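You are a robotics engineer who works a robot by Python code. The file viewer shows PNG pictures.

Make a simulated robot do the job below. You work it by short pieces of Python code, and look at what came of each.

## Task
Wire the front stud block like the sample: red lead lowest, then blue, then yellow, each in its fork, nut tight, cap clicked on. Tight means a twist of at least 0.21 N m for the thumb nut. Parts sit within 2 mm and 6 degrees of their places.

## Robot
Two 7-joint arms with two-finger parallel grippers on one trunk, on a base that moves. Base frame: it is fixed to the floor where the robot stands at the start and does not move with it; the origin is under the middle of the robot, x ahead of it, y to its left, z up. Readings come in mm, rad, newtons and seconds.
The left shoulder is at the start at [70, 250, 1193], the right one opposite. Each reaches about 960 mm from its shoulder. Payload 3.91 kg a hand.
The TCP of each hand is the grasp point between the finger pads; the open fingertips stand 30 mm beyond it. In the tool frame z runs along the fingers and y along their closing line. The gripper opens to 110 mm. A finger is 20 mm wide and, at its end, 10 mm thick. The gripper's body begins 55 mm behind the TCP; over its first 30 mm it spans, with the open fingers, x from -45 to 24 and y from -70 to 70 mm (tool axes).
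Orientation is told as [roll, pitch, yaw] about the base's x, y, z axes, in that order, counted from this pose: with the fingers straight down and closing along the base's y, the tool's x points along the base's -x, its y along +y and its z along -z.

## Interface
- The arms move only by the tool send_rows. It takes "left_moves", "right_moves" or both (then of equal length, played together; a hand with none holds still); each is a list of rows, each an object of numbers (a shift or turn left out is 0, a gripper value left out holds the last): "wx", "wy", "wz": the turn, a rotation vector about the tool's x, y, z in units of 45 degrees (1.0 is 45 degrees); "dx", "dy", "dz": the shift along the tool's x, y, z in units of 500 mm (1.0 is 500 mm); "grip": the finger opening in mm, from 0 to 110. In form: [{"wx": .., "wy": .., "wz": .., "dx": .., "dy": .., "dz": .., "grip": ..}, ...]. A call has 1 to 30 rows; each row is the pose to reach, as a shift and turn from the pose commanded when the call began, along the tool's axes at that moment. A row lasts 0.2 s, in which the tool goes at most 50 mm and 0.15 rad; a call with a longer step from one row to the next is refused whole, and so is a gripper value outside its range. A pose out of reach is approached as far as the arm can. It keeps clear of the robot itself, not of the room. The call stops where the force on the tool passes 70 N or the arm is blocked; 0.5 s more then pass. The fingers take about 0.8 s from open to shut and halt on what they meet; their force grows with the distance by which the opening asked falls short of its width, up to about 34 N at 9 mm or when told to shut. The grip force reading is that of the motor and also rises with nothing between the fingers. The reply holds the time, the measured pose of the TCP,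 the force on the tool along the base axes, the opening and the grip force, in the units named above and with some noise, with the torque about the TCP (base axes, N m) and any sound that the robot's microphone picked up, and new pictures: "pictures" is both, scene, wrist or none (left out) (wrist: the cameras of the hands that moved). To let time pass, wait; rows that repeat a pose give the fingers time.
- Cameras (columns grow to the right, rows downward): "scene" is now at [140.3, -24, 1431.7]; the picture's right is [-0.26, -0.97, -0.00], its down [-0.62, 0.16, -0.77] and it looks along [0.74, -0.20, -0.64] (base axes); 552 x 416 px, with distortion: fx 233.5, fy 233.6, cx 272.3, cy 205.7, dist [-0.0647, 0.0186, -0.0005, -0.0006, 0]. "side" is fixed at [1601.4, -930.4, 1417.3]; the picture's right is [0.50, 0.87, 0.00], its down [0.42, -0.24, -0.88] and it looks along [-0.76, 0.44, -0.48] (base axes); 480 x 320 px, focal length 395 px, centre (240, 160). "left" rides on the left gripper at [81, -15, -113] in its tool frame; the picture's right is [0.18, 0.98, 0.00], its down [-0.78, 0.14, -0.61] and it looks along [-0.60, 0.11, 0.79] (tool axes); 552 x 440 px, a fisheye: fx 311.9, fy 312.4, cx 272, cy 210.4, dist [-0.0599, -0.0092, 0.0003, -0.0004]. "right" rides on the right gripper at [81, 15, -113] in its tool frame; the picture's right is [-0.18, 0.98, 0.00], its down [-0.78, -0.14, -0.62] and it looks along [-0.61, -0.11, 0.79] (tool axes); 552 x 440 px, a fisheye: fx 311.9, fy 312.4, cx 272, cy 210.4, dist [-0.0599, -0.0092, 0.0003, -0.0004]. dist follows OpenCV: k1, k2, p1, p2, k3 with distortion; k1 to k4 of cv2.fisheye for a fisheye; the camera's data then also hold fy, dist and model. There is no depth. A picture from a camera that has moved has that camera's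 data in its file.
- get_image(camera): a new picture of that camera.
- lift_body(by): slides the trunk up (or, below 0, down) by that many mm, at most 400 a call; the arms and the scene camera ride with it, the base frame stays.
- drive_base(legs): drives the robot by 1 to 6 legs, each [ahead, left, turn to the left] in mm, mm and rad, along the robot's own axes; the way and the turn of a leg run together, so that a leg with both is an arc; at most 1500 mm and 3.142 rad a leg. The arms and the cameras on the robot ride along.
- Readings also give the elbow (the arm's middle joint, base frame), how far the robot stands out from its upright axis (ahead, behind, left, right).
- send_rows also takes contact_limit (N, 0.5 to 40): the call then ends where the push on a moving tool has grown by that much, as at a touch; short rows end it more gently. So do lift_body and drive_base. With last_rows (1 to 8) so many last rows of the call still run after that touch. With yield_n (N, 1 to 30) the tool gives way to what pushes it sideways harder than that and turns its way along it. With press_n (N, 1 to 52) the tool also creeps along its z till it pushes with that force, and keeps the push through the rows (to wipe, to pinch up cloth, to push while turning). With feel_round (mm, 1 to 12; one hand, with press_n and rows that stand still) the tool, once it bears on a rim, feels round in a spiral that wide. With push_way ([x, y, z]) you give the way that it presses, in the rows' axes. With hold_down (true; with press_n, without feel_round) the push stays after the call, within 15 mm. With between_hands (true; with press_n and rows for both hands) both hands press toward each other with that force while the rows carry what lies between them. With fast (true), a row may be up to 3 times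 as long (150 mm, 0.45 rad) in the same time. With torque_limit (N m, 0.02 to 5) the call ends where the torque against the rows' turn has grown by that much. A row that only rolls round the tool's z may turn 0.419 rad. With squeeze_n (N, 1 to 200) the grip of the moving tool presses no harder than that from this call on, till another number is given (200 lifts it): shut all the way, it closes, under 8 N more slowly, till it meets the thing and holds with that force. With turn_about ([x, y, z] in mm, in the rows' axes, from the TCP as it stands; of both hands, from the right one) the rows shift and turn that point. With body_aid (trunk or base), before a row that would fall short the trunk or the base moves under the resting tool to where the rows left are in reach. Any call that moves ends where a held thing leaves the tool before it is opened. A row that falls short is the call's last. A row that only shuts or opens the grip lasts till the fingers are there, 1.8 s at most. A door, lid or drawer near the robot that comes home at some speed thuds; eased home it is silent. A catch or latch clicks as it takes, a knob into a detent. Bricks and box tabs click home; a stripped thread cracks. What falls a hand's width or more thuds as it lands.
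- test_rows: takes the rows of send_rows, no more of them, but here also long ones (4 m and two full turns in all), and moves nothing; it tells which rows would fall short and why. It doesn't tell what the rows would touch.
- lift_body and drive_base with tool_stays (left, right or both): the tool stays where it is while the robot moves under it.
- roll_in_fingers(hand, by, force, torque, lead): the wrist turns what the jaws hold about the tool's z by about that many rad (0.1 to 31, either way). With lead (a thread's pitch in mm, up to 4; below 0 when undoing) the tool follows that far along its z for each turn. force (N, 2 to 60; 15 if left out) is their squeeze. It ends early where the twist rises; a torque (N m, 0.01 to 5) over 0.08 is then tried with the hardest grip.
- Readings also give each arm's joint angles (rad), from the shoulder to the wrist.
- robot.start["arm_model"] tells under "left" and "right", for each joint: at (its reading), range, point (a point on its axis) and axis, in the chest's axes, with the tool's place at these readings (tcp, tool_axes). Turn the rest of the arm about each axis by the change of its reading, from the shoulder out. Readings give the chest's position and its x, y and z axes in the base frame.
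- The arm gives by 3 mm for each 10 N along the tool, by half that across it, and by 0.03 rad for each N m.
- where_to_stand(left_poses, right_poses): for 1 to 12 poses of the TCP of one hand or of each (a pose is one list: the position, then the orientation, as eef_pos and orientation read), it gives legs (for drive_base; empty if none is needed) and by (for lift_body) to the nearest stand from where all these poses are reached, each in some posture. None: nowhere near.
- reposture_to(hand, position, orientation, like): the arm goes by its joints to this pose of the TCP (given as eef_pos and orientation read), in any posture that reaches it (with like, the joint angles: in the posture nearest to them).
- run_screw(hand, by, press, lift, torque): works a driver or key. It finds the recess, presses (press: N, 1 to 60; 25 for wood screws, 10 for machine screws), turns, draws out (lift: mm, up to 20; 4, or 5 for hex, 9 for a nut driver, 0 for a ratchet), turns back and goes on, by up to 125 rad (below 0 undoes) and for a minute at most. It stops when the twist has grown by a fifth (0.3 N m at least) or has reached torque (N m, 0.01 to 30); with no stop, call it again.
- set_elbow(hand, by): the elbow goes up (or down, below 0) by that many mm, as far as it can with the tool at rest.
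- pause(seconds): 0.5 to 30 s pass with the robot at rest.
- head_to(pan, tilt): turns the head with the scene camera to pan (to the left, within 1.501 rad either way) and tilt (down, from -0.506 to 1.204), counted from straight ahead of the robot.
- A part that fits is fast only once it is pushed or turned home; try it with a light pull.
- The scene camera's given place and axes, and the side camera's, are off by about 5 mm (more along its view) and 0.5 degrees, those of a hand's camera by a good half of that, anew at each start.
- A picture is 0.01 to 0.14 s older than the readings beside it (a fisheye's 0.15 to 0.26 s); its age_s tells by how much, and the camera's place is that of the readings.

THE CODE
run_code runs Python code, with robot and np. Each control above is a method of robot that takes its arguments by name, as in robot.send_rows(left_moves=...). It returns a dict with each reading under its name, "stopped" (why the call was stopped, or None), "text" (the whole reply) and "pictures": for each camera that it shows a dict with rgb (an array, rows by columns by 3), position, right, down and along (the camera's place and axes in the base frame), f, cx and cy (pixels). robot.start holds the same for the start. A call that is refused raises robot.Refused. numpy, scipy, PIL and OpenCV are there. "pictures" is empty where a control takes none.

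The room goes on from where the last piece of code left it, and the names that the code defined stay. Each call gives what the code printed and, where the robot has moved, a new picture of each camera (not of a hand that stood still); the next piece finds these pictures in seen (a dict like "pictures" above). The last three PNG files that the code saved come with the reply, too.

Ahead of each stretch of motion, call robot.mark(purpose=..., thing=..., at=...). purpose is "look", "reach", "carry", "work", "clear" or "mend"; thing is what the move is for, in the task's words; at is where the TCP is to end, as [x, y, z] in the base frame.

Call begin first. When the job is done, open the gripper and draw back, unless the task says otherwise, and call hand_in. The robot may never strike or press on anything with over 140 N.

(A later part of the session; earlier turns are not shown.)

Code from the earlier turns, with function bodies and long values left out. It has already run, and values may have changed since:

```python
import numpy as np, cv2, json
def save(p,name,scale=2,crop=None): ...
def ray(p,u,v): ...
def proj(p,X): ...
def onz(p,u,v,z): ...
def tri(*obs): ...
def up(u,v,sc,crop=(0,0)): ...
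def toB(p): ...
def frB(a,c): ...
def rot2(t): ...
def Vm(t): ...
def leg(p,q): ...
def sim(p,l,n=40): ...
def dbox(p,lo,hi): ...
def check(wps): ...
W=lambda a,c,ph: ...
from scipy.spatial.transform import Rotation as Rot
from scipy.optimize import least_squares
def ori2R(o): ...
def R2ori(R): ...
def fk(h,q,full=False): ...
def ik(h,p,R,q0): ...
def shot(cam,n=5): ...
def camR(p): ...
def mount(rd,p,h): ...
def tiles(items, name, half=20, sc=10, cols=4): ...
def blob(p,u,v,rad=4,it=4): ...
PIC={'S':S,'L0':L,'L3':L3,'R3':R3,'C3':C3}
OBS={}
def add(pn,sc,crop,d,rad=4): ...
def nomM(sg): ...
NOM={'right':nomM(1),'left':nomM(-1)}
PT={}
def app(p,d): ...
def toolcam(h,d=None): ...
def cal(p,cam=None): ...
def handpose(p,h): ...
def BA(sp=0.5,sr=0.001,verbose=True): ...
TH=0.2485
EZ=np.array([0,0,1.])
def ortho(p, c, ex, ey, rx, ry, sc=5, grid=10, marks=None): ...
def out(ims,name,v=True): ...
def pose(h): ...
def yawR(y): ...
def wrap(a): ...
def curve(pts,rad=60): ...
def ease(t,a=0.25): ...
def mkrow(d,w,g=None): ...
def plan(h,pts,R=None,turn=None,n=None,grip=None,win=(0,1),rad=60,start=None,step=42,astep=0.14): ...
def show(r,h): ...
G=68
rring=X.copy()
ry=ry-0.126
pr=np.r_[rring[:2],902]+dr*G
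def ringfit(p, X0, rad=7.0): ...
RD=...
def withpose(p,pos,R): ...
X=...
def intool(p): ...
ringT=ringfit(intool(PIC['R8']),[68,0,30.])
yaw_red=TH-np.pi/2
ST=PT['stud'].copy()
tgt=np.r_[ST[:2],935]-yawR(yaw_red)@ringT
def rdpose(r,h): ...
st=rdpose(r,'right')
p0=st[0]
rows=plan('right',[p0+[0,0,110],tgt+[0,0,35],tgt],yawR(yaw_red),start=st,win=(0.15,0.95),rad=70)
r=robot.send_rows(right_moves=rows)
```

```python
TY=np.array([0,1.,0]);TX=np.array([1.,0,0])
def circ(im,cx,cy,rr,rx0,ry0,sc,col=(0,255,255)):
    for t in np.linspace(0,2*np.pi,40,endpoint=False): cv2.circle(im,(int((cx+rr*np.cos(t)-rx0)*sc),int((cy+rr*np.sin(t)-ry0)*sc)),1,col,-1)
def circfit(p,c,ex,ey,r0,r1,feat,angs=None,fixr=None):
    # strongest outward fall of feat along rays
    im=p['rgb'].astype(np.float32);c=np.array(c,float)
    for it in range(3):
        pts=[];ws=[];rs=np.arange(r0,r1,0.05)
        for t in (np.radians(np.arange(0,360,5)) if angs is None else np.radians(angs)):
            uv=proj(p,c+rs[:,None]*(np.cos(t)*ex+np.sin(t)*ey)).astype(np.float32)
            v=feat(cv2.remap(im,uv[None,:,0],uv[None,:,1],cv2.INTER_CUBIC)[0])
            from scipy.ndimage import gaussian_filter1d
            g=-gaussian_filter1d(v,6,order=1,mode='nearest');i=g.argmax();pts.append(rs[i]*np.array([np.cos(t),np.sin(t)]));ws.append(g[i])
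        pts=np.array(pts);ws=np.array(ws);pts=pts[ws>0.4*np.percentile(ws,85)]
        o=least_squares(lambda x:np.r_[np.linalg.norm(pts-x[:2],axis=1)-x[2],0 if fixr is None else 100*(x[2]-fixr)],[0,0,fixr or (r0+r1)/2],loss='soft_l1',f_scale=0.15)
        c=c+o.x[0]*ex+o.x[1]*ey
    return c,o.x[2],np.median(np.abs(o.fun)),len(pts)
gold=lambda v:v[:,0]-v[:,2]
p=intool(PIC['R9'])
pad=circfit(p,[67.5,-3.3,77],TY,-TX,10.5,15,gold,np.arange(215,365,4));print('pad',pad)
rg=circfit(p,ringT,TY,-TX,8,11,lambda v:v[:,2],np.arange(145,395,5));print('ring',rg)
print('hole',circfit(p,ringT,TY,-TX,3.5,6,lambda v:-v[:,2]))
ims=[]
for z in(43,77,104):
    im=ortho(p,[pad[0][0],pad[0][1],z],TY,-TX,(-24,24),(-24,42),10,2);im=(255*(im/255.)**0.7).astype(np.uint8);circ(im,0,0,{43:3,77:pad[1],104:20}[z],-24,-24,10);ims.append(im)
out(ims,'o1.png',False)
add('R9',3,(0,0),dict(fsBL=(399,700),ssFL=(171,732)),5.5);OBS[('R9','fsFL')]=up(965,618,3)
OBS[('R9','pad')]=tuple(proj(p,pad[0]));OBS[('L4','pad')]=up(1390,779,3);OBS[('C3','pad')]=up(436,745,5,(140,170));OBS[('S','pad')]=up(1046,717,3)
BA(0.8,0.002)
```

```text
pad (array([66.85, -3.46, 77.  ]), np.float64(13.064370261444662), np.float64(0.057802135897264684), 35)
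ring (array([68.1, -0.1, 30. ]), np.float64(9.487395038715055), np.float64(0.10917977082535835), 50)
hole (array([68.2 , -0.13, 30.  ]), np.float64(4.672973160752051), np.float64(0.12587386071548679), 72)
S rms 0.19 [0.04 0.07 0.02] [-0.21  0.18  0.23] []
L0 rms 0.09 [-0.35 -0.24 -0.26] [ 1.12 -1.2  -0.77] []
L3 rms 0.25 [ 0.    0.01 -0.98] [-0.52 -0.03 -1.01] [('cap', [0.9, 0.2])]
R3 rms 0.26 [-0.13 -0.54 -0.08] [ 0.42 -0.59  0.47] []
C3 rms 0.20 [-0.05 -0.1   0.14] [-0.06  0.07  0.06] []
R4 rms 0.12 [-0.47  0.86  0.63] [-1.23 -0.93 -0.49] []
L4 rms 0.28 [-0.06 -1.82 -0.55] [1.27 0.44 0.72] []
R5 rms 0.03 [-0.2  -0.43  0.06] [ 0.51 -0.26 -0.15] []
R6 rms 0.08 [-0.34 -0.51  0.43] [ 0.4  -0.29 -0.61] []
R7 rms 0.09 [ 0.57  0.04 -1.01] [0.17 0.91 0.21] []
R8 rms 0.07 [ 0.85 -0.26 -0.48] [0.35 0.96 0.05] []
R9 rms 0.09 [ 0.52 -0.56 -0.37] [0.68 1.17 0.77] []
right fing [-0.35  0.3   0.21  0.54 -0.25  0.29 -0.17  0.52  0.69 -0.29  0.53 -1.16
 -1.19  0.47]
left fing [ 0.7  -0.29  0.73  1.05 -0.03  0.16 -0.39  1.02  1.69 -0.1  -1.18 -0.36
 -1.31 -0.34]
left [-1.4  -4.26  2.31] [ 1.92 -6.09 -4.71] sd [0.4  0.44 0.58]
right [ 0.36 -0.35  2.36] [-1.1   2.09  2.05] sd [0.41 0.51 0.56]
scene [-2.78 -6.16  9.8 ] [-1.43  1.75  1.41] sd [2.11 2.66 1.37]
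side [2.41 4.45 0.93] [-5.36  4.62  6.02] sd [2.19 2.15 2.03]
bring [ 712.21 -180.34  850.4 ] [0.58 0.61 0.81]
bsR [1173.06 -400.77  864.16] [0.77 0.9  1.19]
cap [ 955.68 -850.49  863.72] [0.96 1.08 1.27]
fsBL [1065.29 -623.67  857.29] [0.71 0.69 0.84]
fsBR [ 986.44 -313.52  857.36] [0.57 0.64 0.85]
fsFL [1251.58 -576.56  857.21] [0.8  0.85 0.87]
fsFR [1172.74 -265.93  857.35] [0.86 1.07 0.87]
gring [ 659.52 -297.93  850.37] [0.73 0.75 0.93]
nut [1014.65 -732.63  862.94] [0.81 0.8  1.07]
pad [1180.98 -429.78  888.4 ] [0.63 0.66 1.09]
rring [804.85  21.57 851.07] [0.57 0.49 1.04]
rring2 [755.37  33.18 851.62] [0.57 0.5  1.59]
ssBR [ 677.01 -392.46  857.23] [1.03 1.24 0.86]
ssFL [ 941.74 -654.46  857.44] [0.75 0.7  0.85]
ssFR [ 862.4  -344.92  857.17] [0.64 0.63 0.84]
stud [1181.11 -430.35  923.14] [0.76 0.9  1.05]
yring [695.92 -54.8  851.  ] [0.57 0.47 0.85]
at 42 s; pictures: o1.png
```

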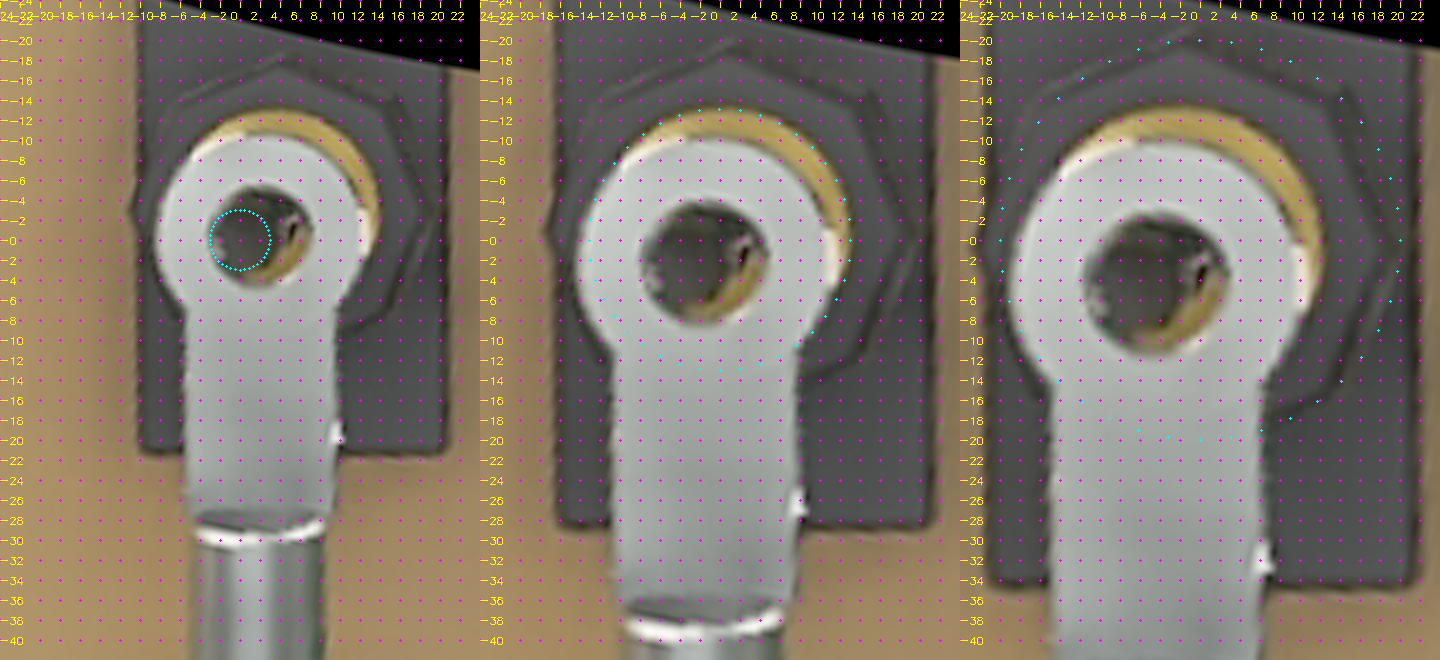

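```python
def trows(pts,n,w=(0,0,0),rad=5,grip=None):
    f,ln=curve([[0,0,0]]+list(pts),rad)
    return [mkrow(f(ease(i/n)),np.array(w)*ease(i/n),grip) for i in range(1,n+1)]
def padoff(a,guess=None,show_=True):
    p=intool(PIC[a]);hp,hR=handpose(PIC[a],'right');g=hR.T@(PT['pad']-hp)
    if guess is not None:g[:2]=guess
    pad=circfit(p,g,TY,-TX,10.5,15.5,gold,fixr=13.05)
    rg=circfit(p,ringT,TY,-TX,8,11,lambda v:v[:,2],np.arange(145,395,5))
    upv=hR.T@EZ;ax=pad[0]+upv*(pad[0][2]-ringT[2])
    print('pad',pad,'ring',rg,'offset',ax-rg[0])
    zt=max(pad[0][2]-34.7,-10);ims=[]
    for c,rr in((np.r_[ax[:2],zt],3),(pad[0],13.05),(rg[0],9.5)):
        im=ortho(p,c,TY,-TX,(-22,22),(-22,40),10,2);im=(255*(im/255.)**0.7).astype(np.uint8);circ(im,0,0,rr,-22,-22,10);ims.append(im)
    out(ims,'o1.png',False)
    return ax-rg[0]
r=robot.send_rows(right_moves=trows([[-1.3,-3.35,8]],3));show(r,'right')
PIC['R10']=shot('right');off=padoff('R10',ringT[:2])
save(shot('left'),'left.png',6,(360,200,552,320))
```

```text
t 42.6 stopped None | cam-pose [1198.12 -496.24  957.02] [0.0016, -0.0005, -1.3228] | read [1197.6, -494.8, 956.7] [0.002, 0.0, -1.324] F [-0.1, -0.2, -0.3] T [0.03, 0.01, 0.01] gap 10.3 28.9 q [1.414, -0.101, -1.557, 1.756, -1.723, 1.627, -2.751]
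    ["right joints allow a turn about the tool's z of: [5.76, -0.175]"]
pad (array([67.53, -0.75, 68.58]), np.float64(13.049849466933315), np.float64(0.19409820632117558), 36) ring (array([68.37,  0.  , 30.  ]), np.float64(9.46320226336149), np.float64(0.11197284397063534), 50) offset [-0.86 -0.69  0.  ]
at 43 s; pictures: scene, right, side, o1.png, left.png
```

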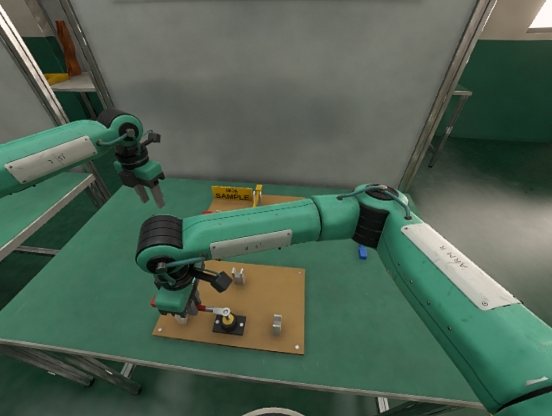

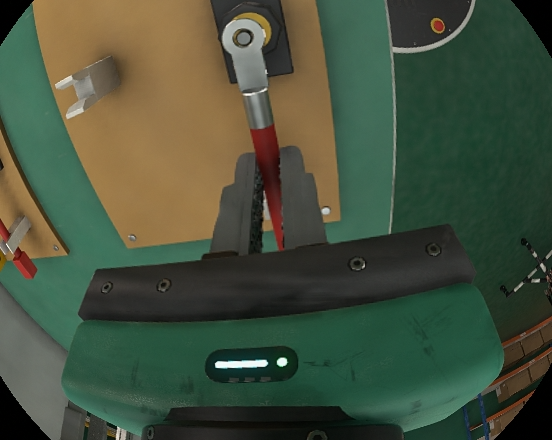

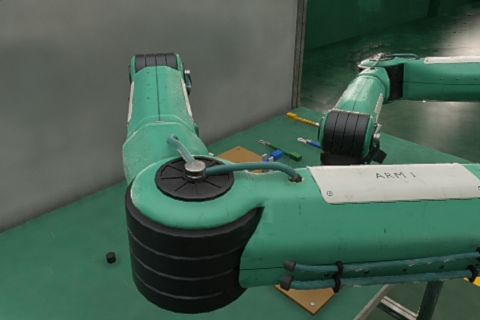

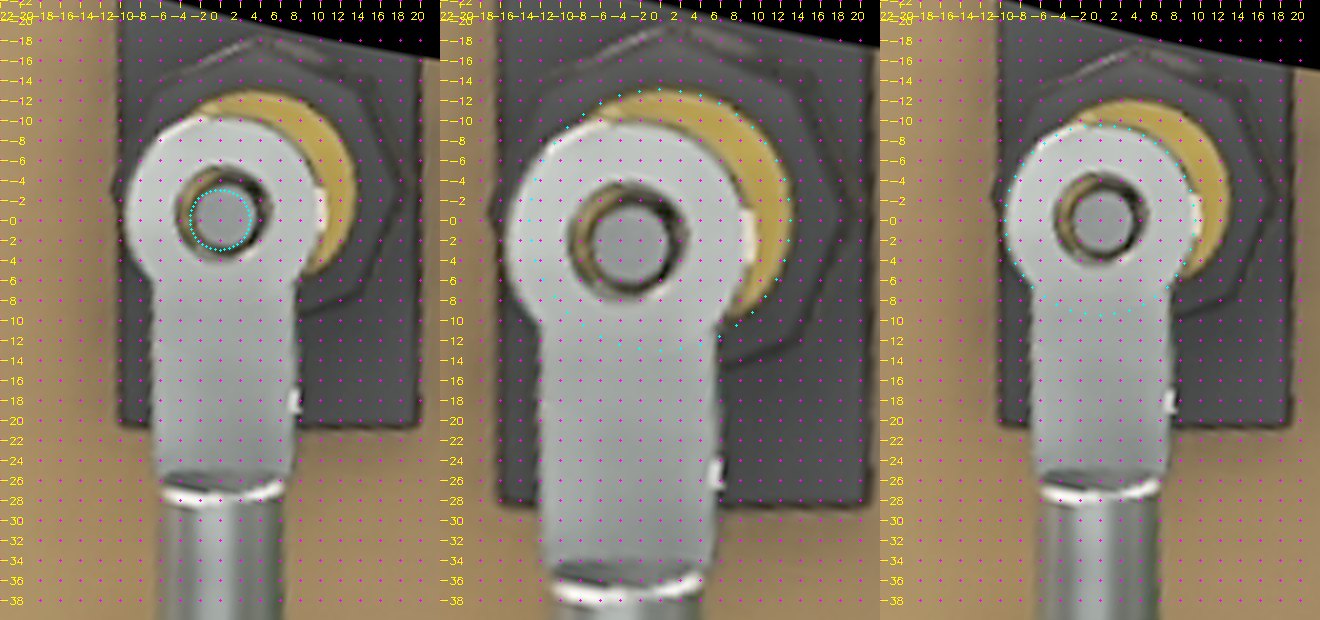

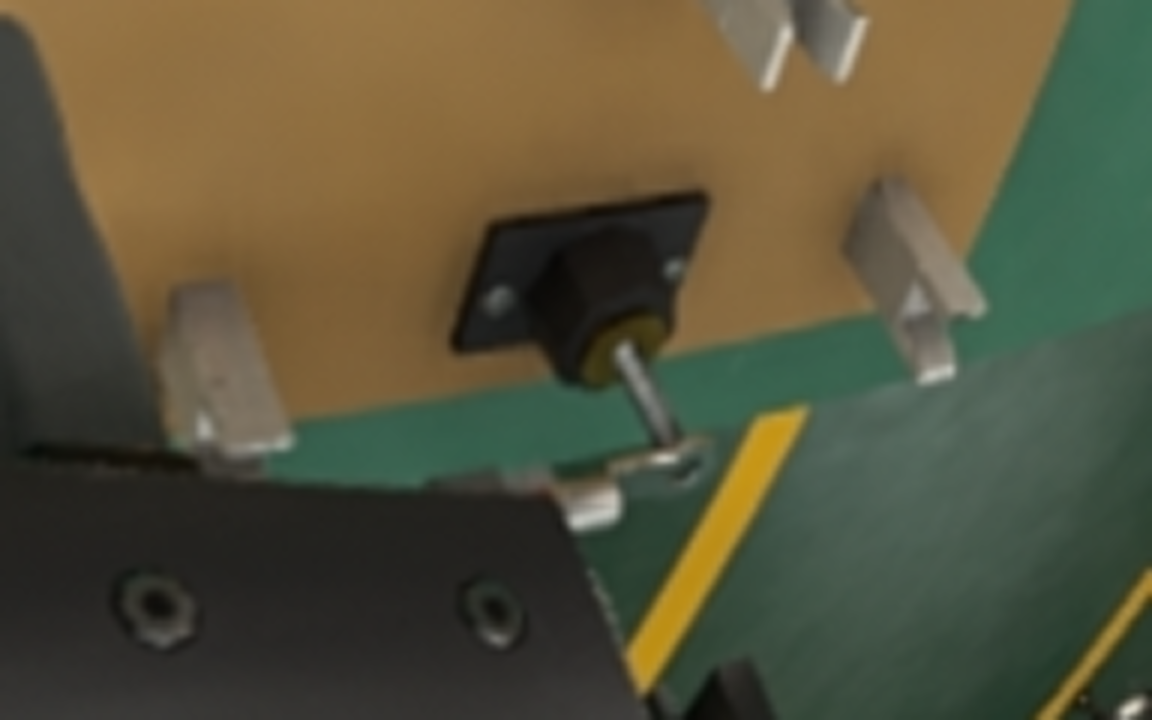

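```python
def down(off,depth,last=3):
    zs=list(np.linspace(0,depth-4,9)[1:]);zs=[2]+zs+list(np.linspace(depth-4,depth,last+1)[1:])
    return [mkrow([off[0],off[1],z],[0,0,0]) for z in zs]
r=robot.send_rows(right_moves=down([-0.5,-0.3],37.3),contact_limit=3);show(r,'right')
PIC['R11']=shot('right');off=padoff('R11',ringT[:2])
save(shot('left'),'left.png',6,(360,200,552,320));save(shot('scene'),'scene.png',6,(130,250,330,370))
```

```text
t 46.1 stopped stopped in row 12 (right hand): the force on the tool changed by as much as was asked; the commanded pose now lies on the row's line, as far along as the tool got | cam-pose [1197.18 -497.38  922.04] [0.0014, -0.0007, -1.3243] | read [1197.2, -497.7, 920.1] [0.002, -0.002, -1.324] F [0.5, -0.3, 1.0] T [-0.01, -0.04, 0.04] gap 10.3 28.7 q [1.36, -0.098, -1.606, 1.737, -1.784, 1.588, -2.765]
    ["right joints allow a turn about the tool's z of: [5.934, -0.175]", "stopped in row 12 (right hand): the force on the tool changed by as much as was asked; the commanded pose now lies on the row's line, as far along as the tool got"]
pad (array([68.13,  0.6 , 33.59]), np.float64(13.049346123906991), np.float64(0.3236613809996971), 57) ring (array([68.53,  0.11, 30.  ]), np.float64(9.359494713734719), np.float64(0.1580325684098458), 49) offset [-0.41  0.49  0.  ]
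at 46 s; pictures: scene, right, side, o1.png, left.png, scene.png
```

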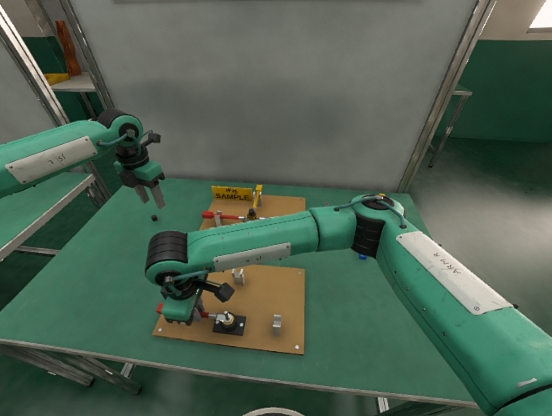

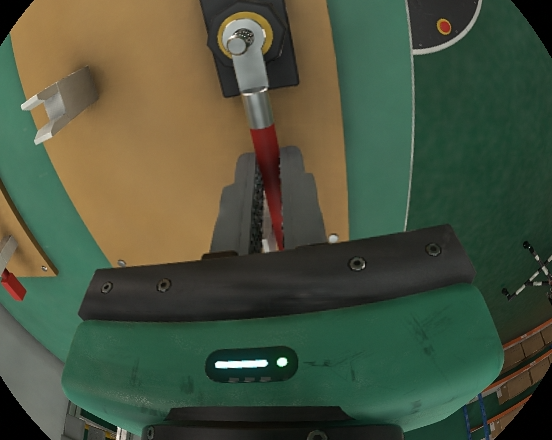

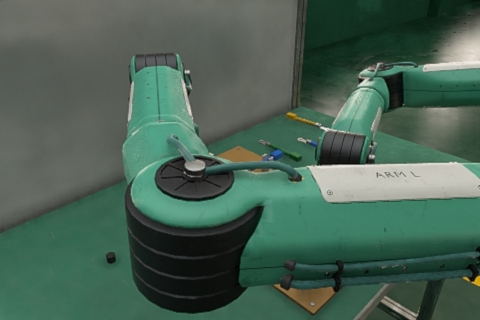

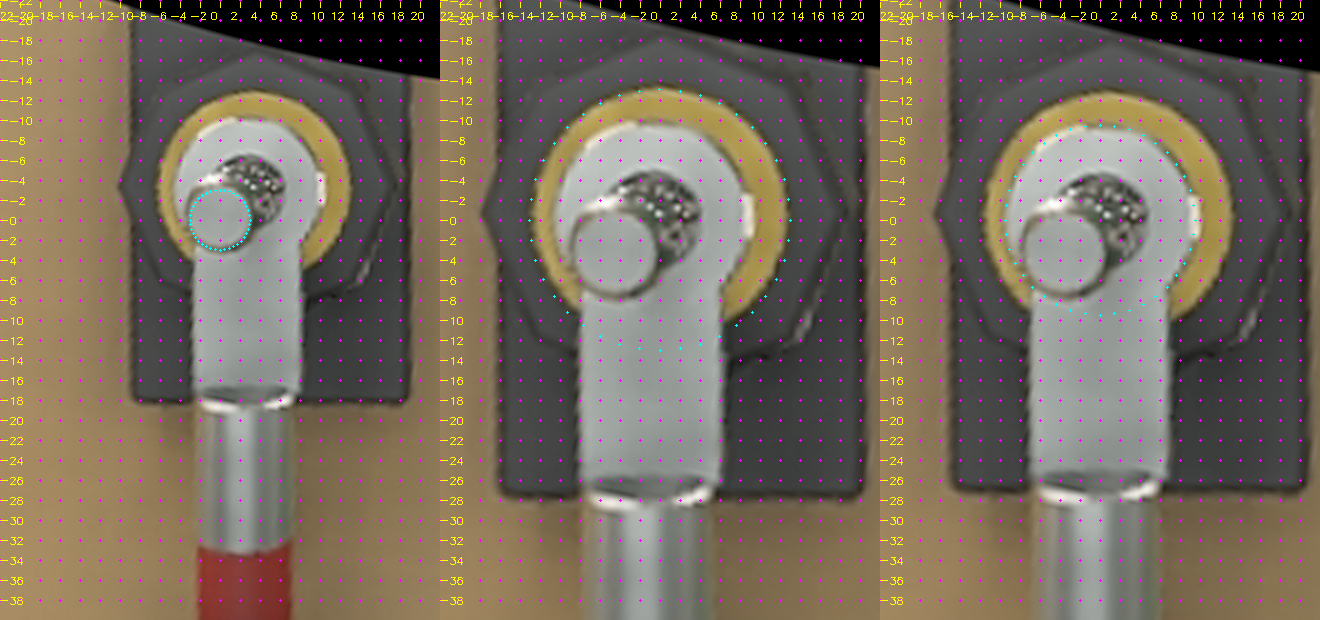

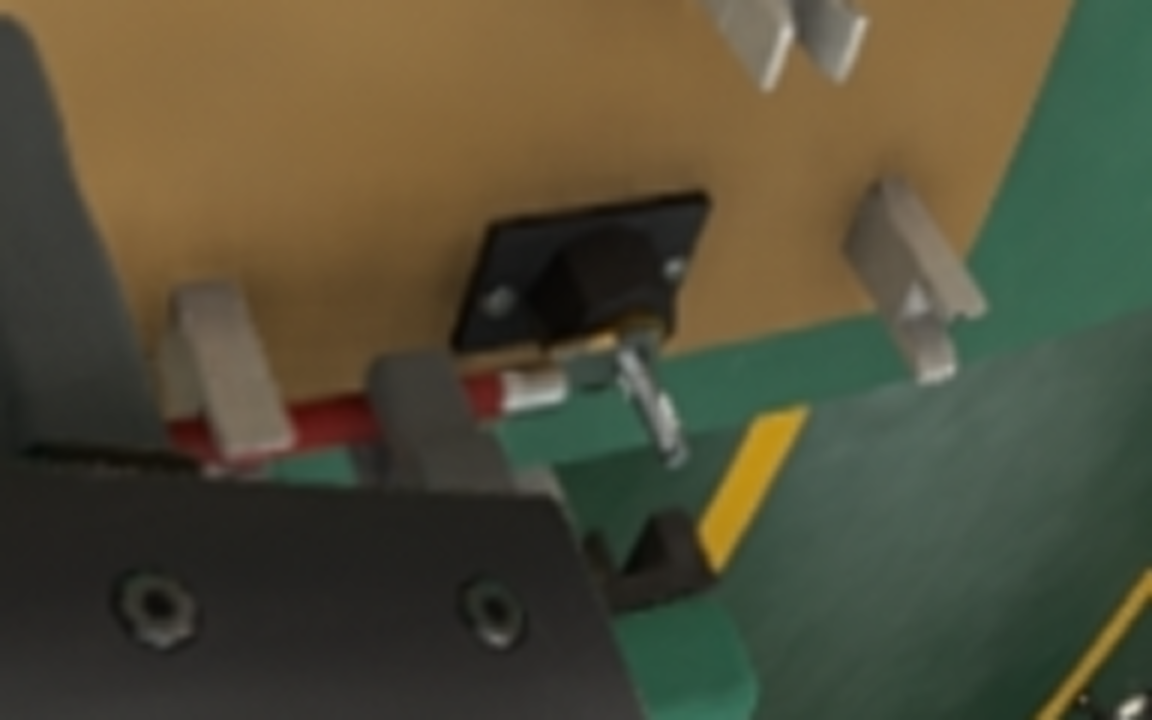

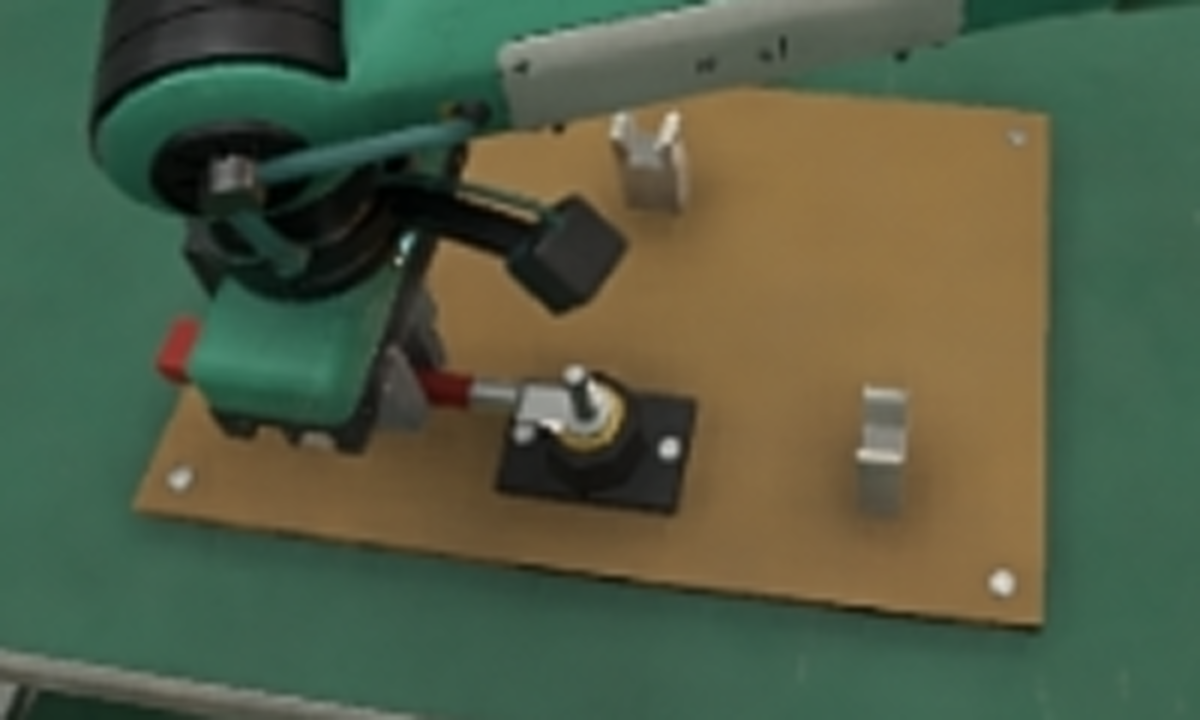

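```python
def sleeve(p,ring,yaw,col,z=856.3,rng=(50,120)):
    d=np.array([np.cos(yaw),np.sin(yaw),0]);nn=np.cross(d,EZ);c=np.r_[ring[:2],z]
    im=ortho(p,c,d,nn,rng,(-14,14),5,0).astype(float);R_,G_,B_=im[...,0],im[...,1],im[...,2]
    m={'b':(B_-G_)/(im.sum(2)+10)>0.07,'y':(R_-B_)/(im.sum(2)+10)>0.17,'r':(R_-G_)/(im.sum(2)+10)>0.15}[col]
    ys=(np.arange(im.shape[0])+.5)/5-14;xs=(np.arange(im.shape[1])+.5)/5+rng[0]
    w=m.sum(0)/5;ok=(w>9.5)&(w<22)&(np.abs(w-np.median(w[w>5]))<1.2);cy=(m*ys[:,None]).sum(0)/np.maximum(m.sum(0),1)
    k,b=np.polyfit(xs[ok],cy[ok],1)
    return yaw-np.arctan(k),c+d*G+nn*(k*G+b),ok.mean(),np.median(w)
Cn=shot('scene');Sn=shot('side')
for a in('L3','R3','R4','C3'): print(a,sleeve(cal(a),PT['bring'],0.27,'b'))
print('side then/now',sleeve(cal('S'),PT['bring'],0.27,'b')[:2] if 0 else '',np.abs(Sn['rgb'][130:163,292:350].astype(int)-PIC['S5']['rgb'][130:163,292:350]).mean())
by,bp=sleeve(cal('R3'),PT['bring'],0.27,'b')[:2];bp[2]=905
def rollplan(r,h,pts,yaw,turn,n,grip=None,win=(0,1),rad=60):
    p0,Ra=pose(h);f,ln=curve([p0]+list(pts),rad);dy=wrap(yaw-R2ori(Ra)[2]);dy+=2*np.pi*np.round((turn-dy)/(2*np.pi))
    return [mkrow(Ra.T@(f(ease(i/n))-p0),[0,0,-dy*ease((i/n-win[0])/(win[1]-win[0]))],grip) for i in range(1,n+1)]
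p0,_=pose('right')
rows=[{'grip':34}]+rollplan(r,'right',[p0+[0,0,85],bp+[0,0,85],bp],by,-4.7,26,34,win=(0.17,0.95),rad=45)
print(robot.test_rows(right_moves=rows)['text'])
```

```text
L3 (np.float64(0.2261214832796044), array([ 779.38, -168.12,  856.3 ]), np.float64(0.4142857142857143), np.float64(14.2))
R3 (np.float64(0.19594024869581356), array([ 778.91, -166.43,  856.3 ]), np.float64(1.0), np.float64(13.2))
R4 (np.float64(0.20440078543040213), array([ 778.64, -165.43,  856.3 ]), np.float64(0.9971428571428571), np.float64(16.4))
C3 (np.float64(0.22237053886681735), array([ 779.3 , -167.82,  856.3 ]), np.float64(1.0), np.float64(13.2))
side then/now  20.723963775687913
every row is in reach
at 46 s; pictures: scene, side
```

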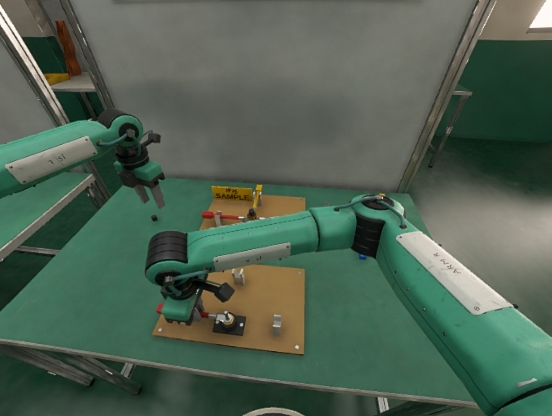

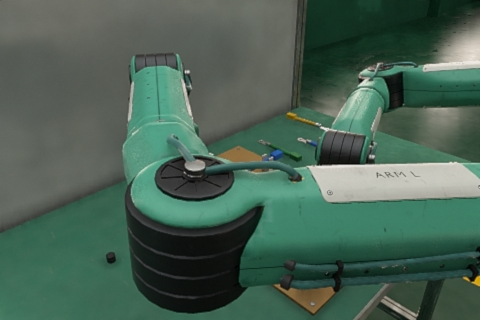

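```python
by=0.205
robot.mark(purpose="clear",thing="red lead",at=p0.tolist())
r=robot.send_rows(right_moves=[{'grip':34}])
robot.mark(purpose="reach",thing="blue lead",at=[bp[0],bp[1],881.5])
rows=rollplan(r,'right',[p0+[0,0,85],bp+[0,0,85],bp],by,-4.7,27,34,win=(0.17,0.95),rad=45)
r=robot.send_rows(right_moves=rows);show(r,'right');print(bp)
PIC['R12']=shot('right');p=cal('R12')
X=ringfit(p,np.r_[PT['bring'][:2],851]);print(X,PT['bring']);print(sleeve(p,X,by,'b'))
out([ortho(p,np.r_[X[:2],856.3],np.array([np.cos(by),np.sin(by),0]),np.array([np.sin(by),-np.cos(by),0]),(-20,180),(-22,22),7)],'o1.png')
save(shot('scene'),'scene.png',6,(130,250,330,370))
```

```text
Traceback (most recent call last):
  File "code30", line 7, in <module>
    r=robot.send_rows(right_moves=rows);show(r,'right');print(bp)
Refused: row 8 steps farther than a row can; nothing moved
at 47 s; pictures: scene, right, side
```

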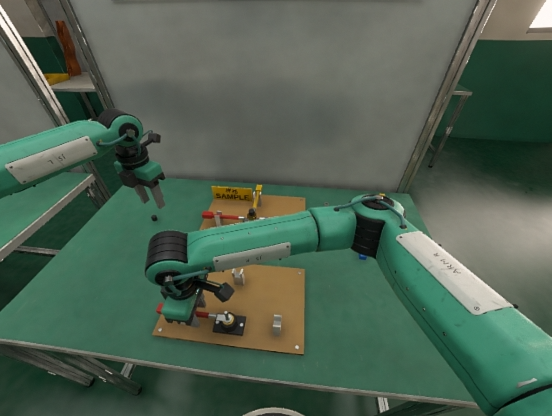

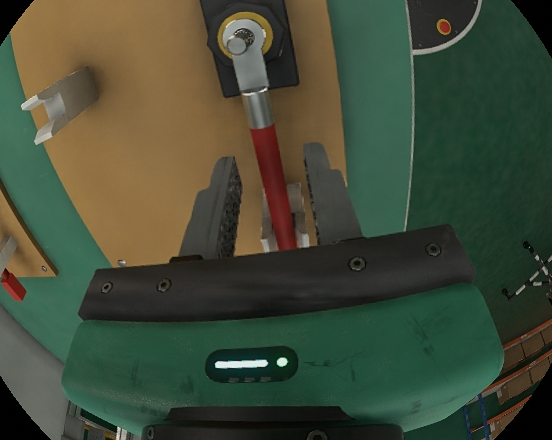

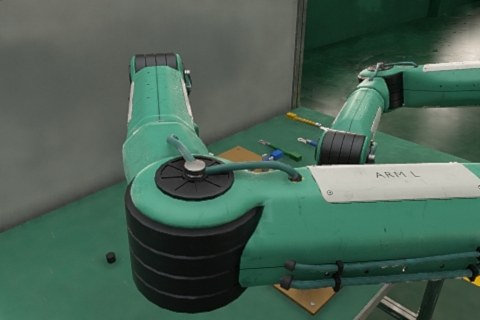

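```python
robot.mark(purpose="clear",thing="red lead",at=(p0+[0,0,65]).tolist())
r=robot.send_rows(right_moves=[mkrow([0,0,-z],[0,0,a]) for z,a in zip((5,16,30,44,56,65),(0,0.06,0.2,0.345,0.49,0.635))])
robot.mark(purpose="reach",thing="blue lead",at=[bp[0],bp[1],881.5])
def plan2(h,pts,R,turn,n,a=0.06,rad=60,grip=None):
    p0,Ra=pose(h);f,ln=curve([p0]+list(pts),rad)
    dy=wrap(R2ori(R)[2]-R2ori(Ra)[2]);dy+=2*np.pi*np.round((turn-dy)/(2*np.pi))
    rest=Rot.from_matrix((Rot.from_rotvec([0,0,dy]).as_matrix()@Ra).T@R).as_rotvec();rows=[]
    for i in range(1,n+1):
        k=ease(i/n,a);Ri=Rot.from_rotvec([0,0,dy*k]).as_matrix()@Ra@Rot.from_rotvec(rest*k).as_matrix()
        w=Rot.from_matrix(Ra.T@Ri).as_rotvec()
        if w[2]*dy>0 and abs(dy*k)>3: w=w*(1-2*np.pi/np.linalg.norm(w))
        rows.append(mkrow(Ra.T@(f(ease(i/n))-p0),w,grip))
    return rows
rows=plan2('right',[bp+[0,0,85],bp],yawR(by),-4.1,30,rad=60)
r=robot.send_rows(right_moves=rows);show(r,'right');print(bp)
PIC['R12']=shot('right');p=cal('R12')
save(shot('scene'),'scene.png',6,(130,250,330,370))
X=ringfit(p,np.r_[PT['bring'][:2],851]);print(X,PT['bring']);print(sleeve(p,X,by,'b'))
out([ortho(p,np.r_[X[:2],856.3],np.array([np.cos(by),np.sin(by),0]),np.array([np.sin(by),-np.cos(by),0]),(-20,180),(-22,22),7)],'o1.png')
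```

```text
t 55.2 stopped None | cam-pose [ 780.54 -166.16  906.21] [-0.0011, -0.0012, 0.2103] | read [780.4, -166.0, 904.2] [0.001, -0.002, 0.207] F [-0.5, 0.0, 0.0] T [-0.01, -0.03, 0.01] gap 34.0 0.1 q [1.243, 0.75, -1.307, 1.496, -1.813, 1.585, 0.86]
    ["right joints allow a turn about the tool's z of: [2.094, -3.84]"]
[ 778.91 -166.43  905.  ]
[ 713.44 -179.53  851.  ] [ 712.21 -180.34  850.4 ]
(np.float64(0.19694121654536006), array([ 780.12, -166.2 ,  856.3 ]), np.float64(1.0), np.float64(12.2))
at 55 s; pictures: scene, right, side, scene.png, o1.png
```

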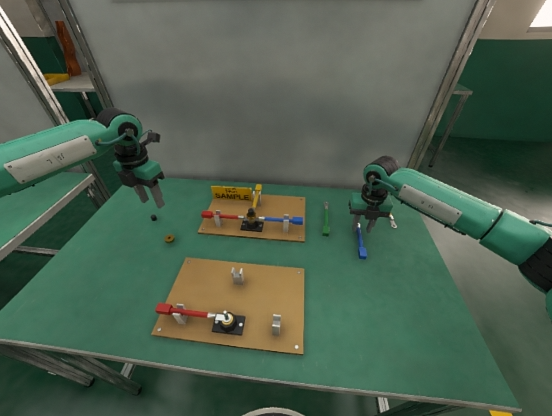

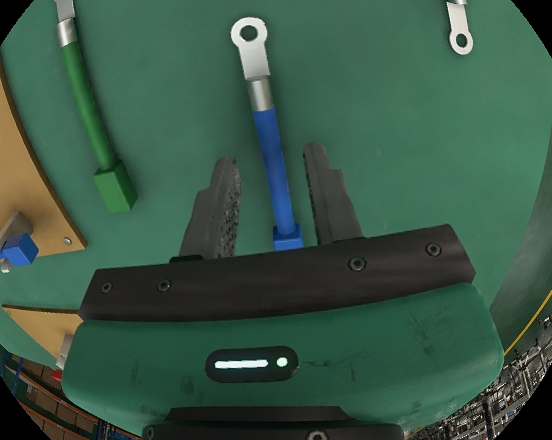

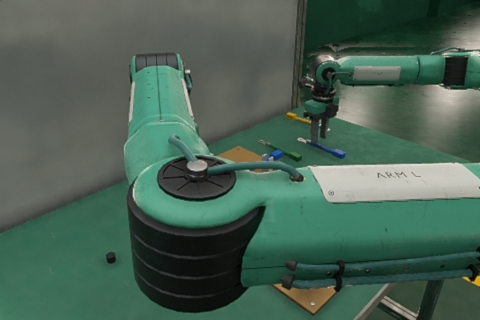

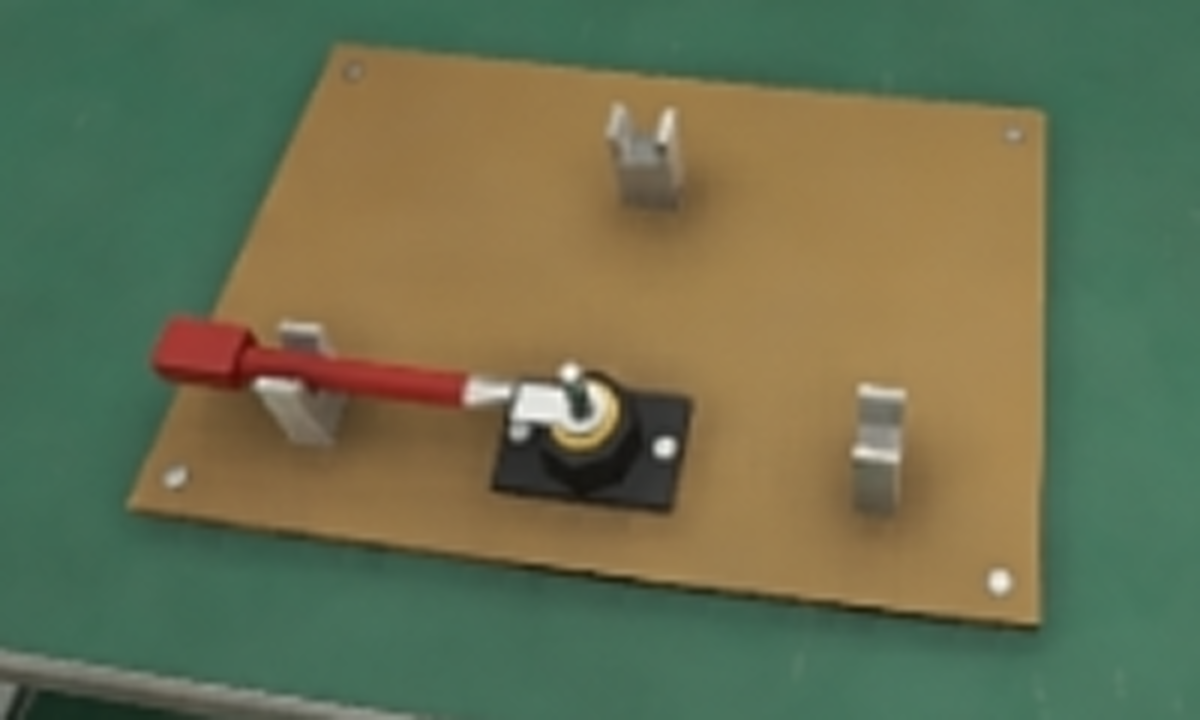

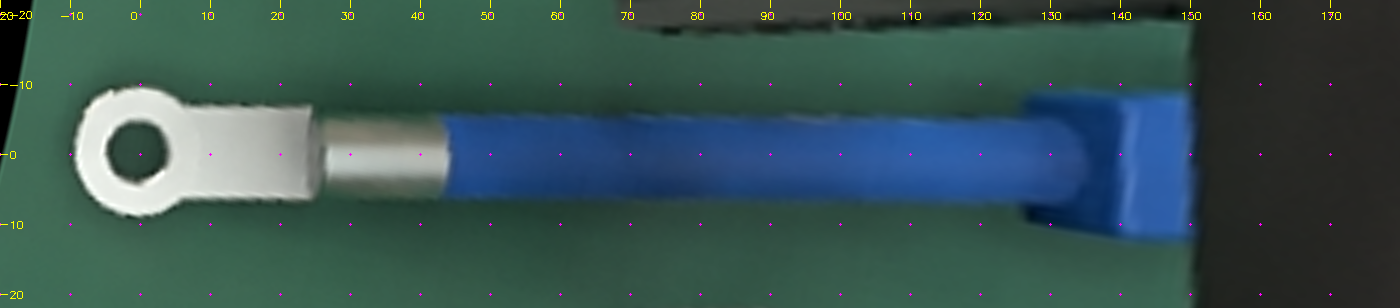

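```python
OBS[('R12','bring')]=tuple(proj(p,X));Y=ringfit(p,np.r_[PT['yring'][:2],851]);print(Y);OBS[('R12','yring')]=tuple(proj(p,Y));OBS[('R12','ssFR')]=blob(p,67,241,6)
bring=X.copy();by,bp=sleeve(p,X,by,'b')[:2];bp[2]=882.2
robot.mark(purpose="reach",thing="blue lead",at=bp.tolist())
r=robot.send_rows(right_moves=plan('right',[bp],yawR(by),n=4),contact_limit=5);show(r,'right');print(bp)
PIC['R13']=shot('right');X=ringfit(cal('R13'),bring);print(X,bring)
if r['stopped'] is None and X is not None and np.linalg.norm(X-bring)<3:
    r=robot.send_rows(right_moves=[{'grip':0}],squeeze_n=30);show(r,'right')
PIC['R14']=shot('right');save(PIC['R14'],'right.png',3,(150,0,450,270))
print(ringfit(intool(PIC['R14']),[68,0,30.]))
```

```text
[697.1 -54.9 851. ]
t 56.6 stopped None | cam-pose [ 779.92 -167.51  882.74] [-0.0008, 0.0046, 0.1914] | read [778.9, -165.2, 881.4] [0.0, 0.005, 0.19] F [0.1, 0.3, 0.0] T [0.03, -0.03, 0.02] gap 34.0 0.1 q [1.211, 0.747, -1.318, 1.484, -1.838, 1.545, 0.874]
    ["right joints allow a turn about the tool's z of: [2.094, -3.84]"]
[ 780.12 -166.2   882.2 ]
[ 712.55 -181.39  851.  ] [ 713.44 -179.53  851.  ]
t 58.0 stopped None | cam-pose [ 778.39 -166.21  882.06] [0.0003, 0.0029, 0.1918] | read [778.8, -165.2, 881.4] [0.0, 0.0, 0.189] F [-0.2, -0.4, 2.1] T [0.02, -0.09, 0.0] gap 10.4 29.0 q [1.211, 0.745, -1.318, 1.48, -1.836, 1.546, 0.871]
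    ['left_mean force: [-0.31, 0.05, 0.01]', 'right_mean force: [-0.02, -0.16, 0.11]', "right joints allow a turn about the tool's z of: [2.094, -3.84]"]
[68.01  0.76 30.  ]
at 58 s; pictures: scene, right, side, right.png
```

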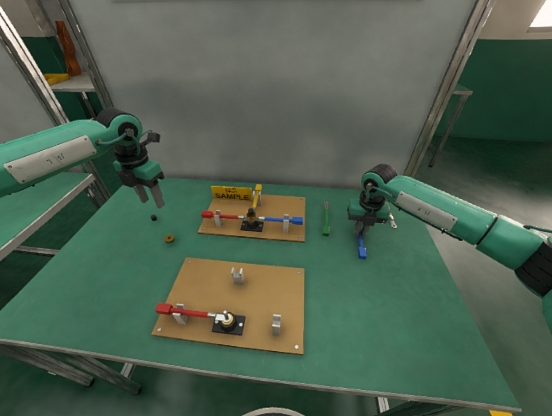

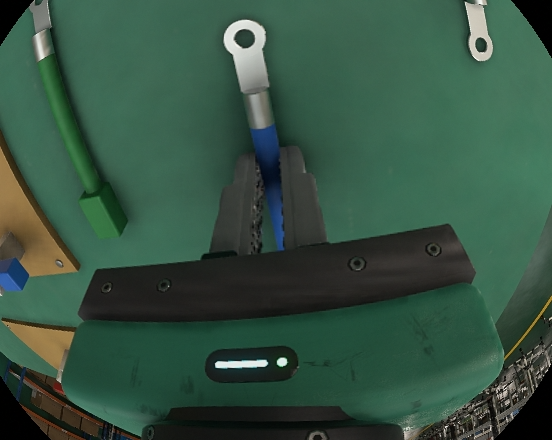

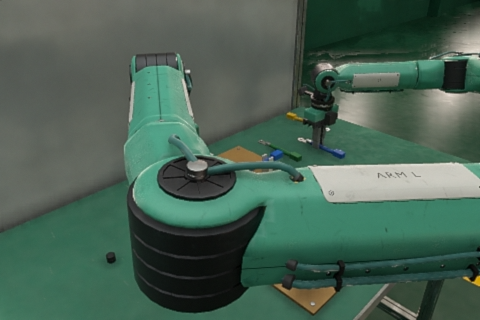

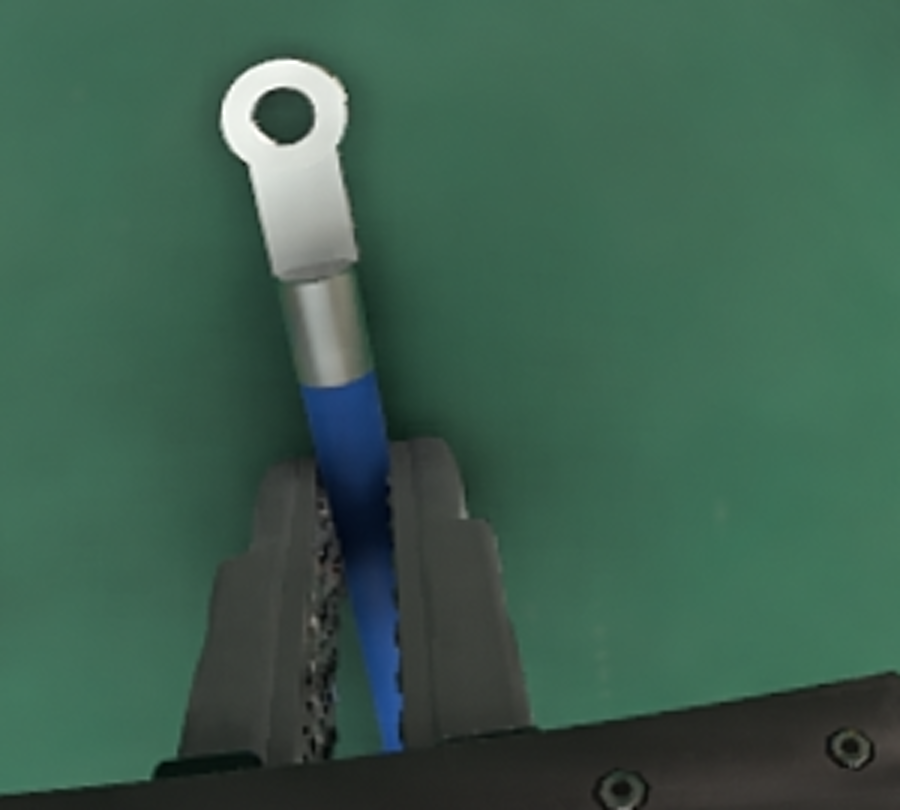

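```python
ringT=np.array([68.0,0.5,30.4]);ST=(PT['stud']+PT['pad'])/2
yb=TH+np.pi/2;tgt=np.r_[ST[:2],932]-yawR(yb)@ringT;p0,_=pose('right')
rows=plan('right',[p0+[0,0,105],tgt+[0,0,30],tgt],yawR(yb),win=(0.15,0.95),rad=70);print(len(rows))
t=robot.test_rows(right_moves=rows)['text'];print(t);assert 'every row' in t
robot.mark(purpose="carry",thing="blue lead",at=[tgt[0],tgt[1],923])
r=robot.send_rows(right_moves=rows);show(r,'right');print(tgt,yb)
PIC['R15']=shot('right');off=padoff('R15')
save(shot('left'),'left.png',6,(360,200,552,320))
```

```text
20
every row is in reach
t 63.0 stopped None | cam-pose [1164.72 -364.19  961.98] [0.001, -0.0049, 1.8225] | read [1164.5, -363.6, 960.7] [0.001, -0.004, 1.82] F [-0.5, 0.2, -0.5] T [0.0, -0.02, 0.02] gap 10.3 28.6 q [1.375, 0.222, -1.517, 2.122, -1.731, 1.684, 0.422]
    ["right joints allow a turn about the tool's z of: [2.618, -3.316]"]
[1164.81 -364.03  962.4 ] 1.8192963267948965
pad (array([66.2 ,  0.75, 73.25]), np.float64(13.049742378363591), np.float64(0.17174930436577895), 31) ring (array([67.87,  0.24, 30.4 ]), np.float64(9.251962082475064), np.float64(0.04975743819763956), 50) offset [-1.88  0.55  0.  ]
at 63 s; pictures: scene, right, side, o1.png, left.png
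```

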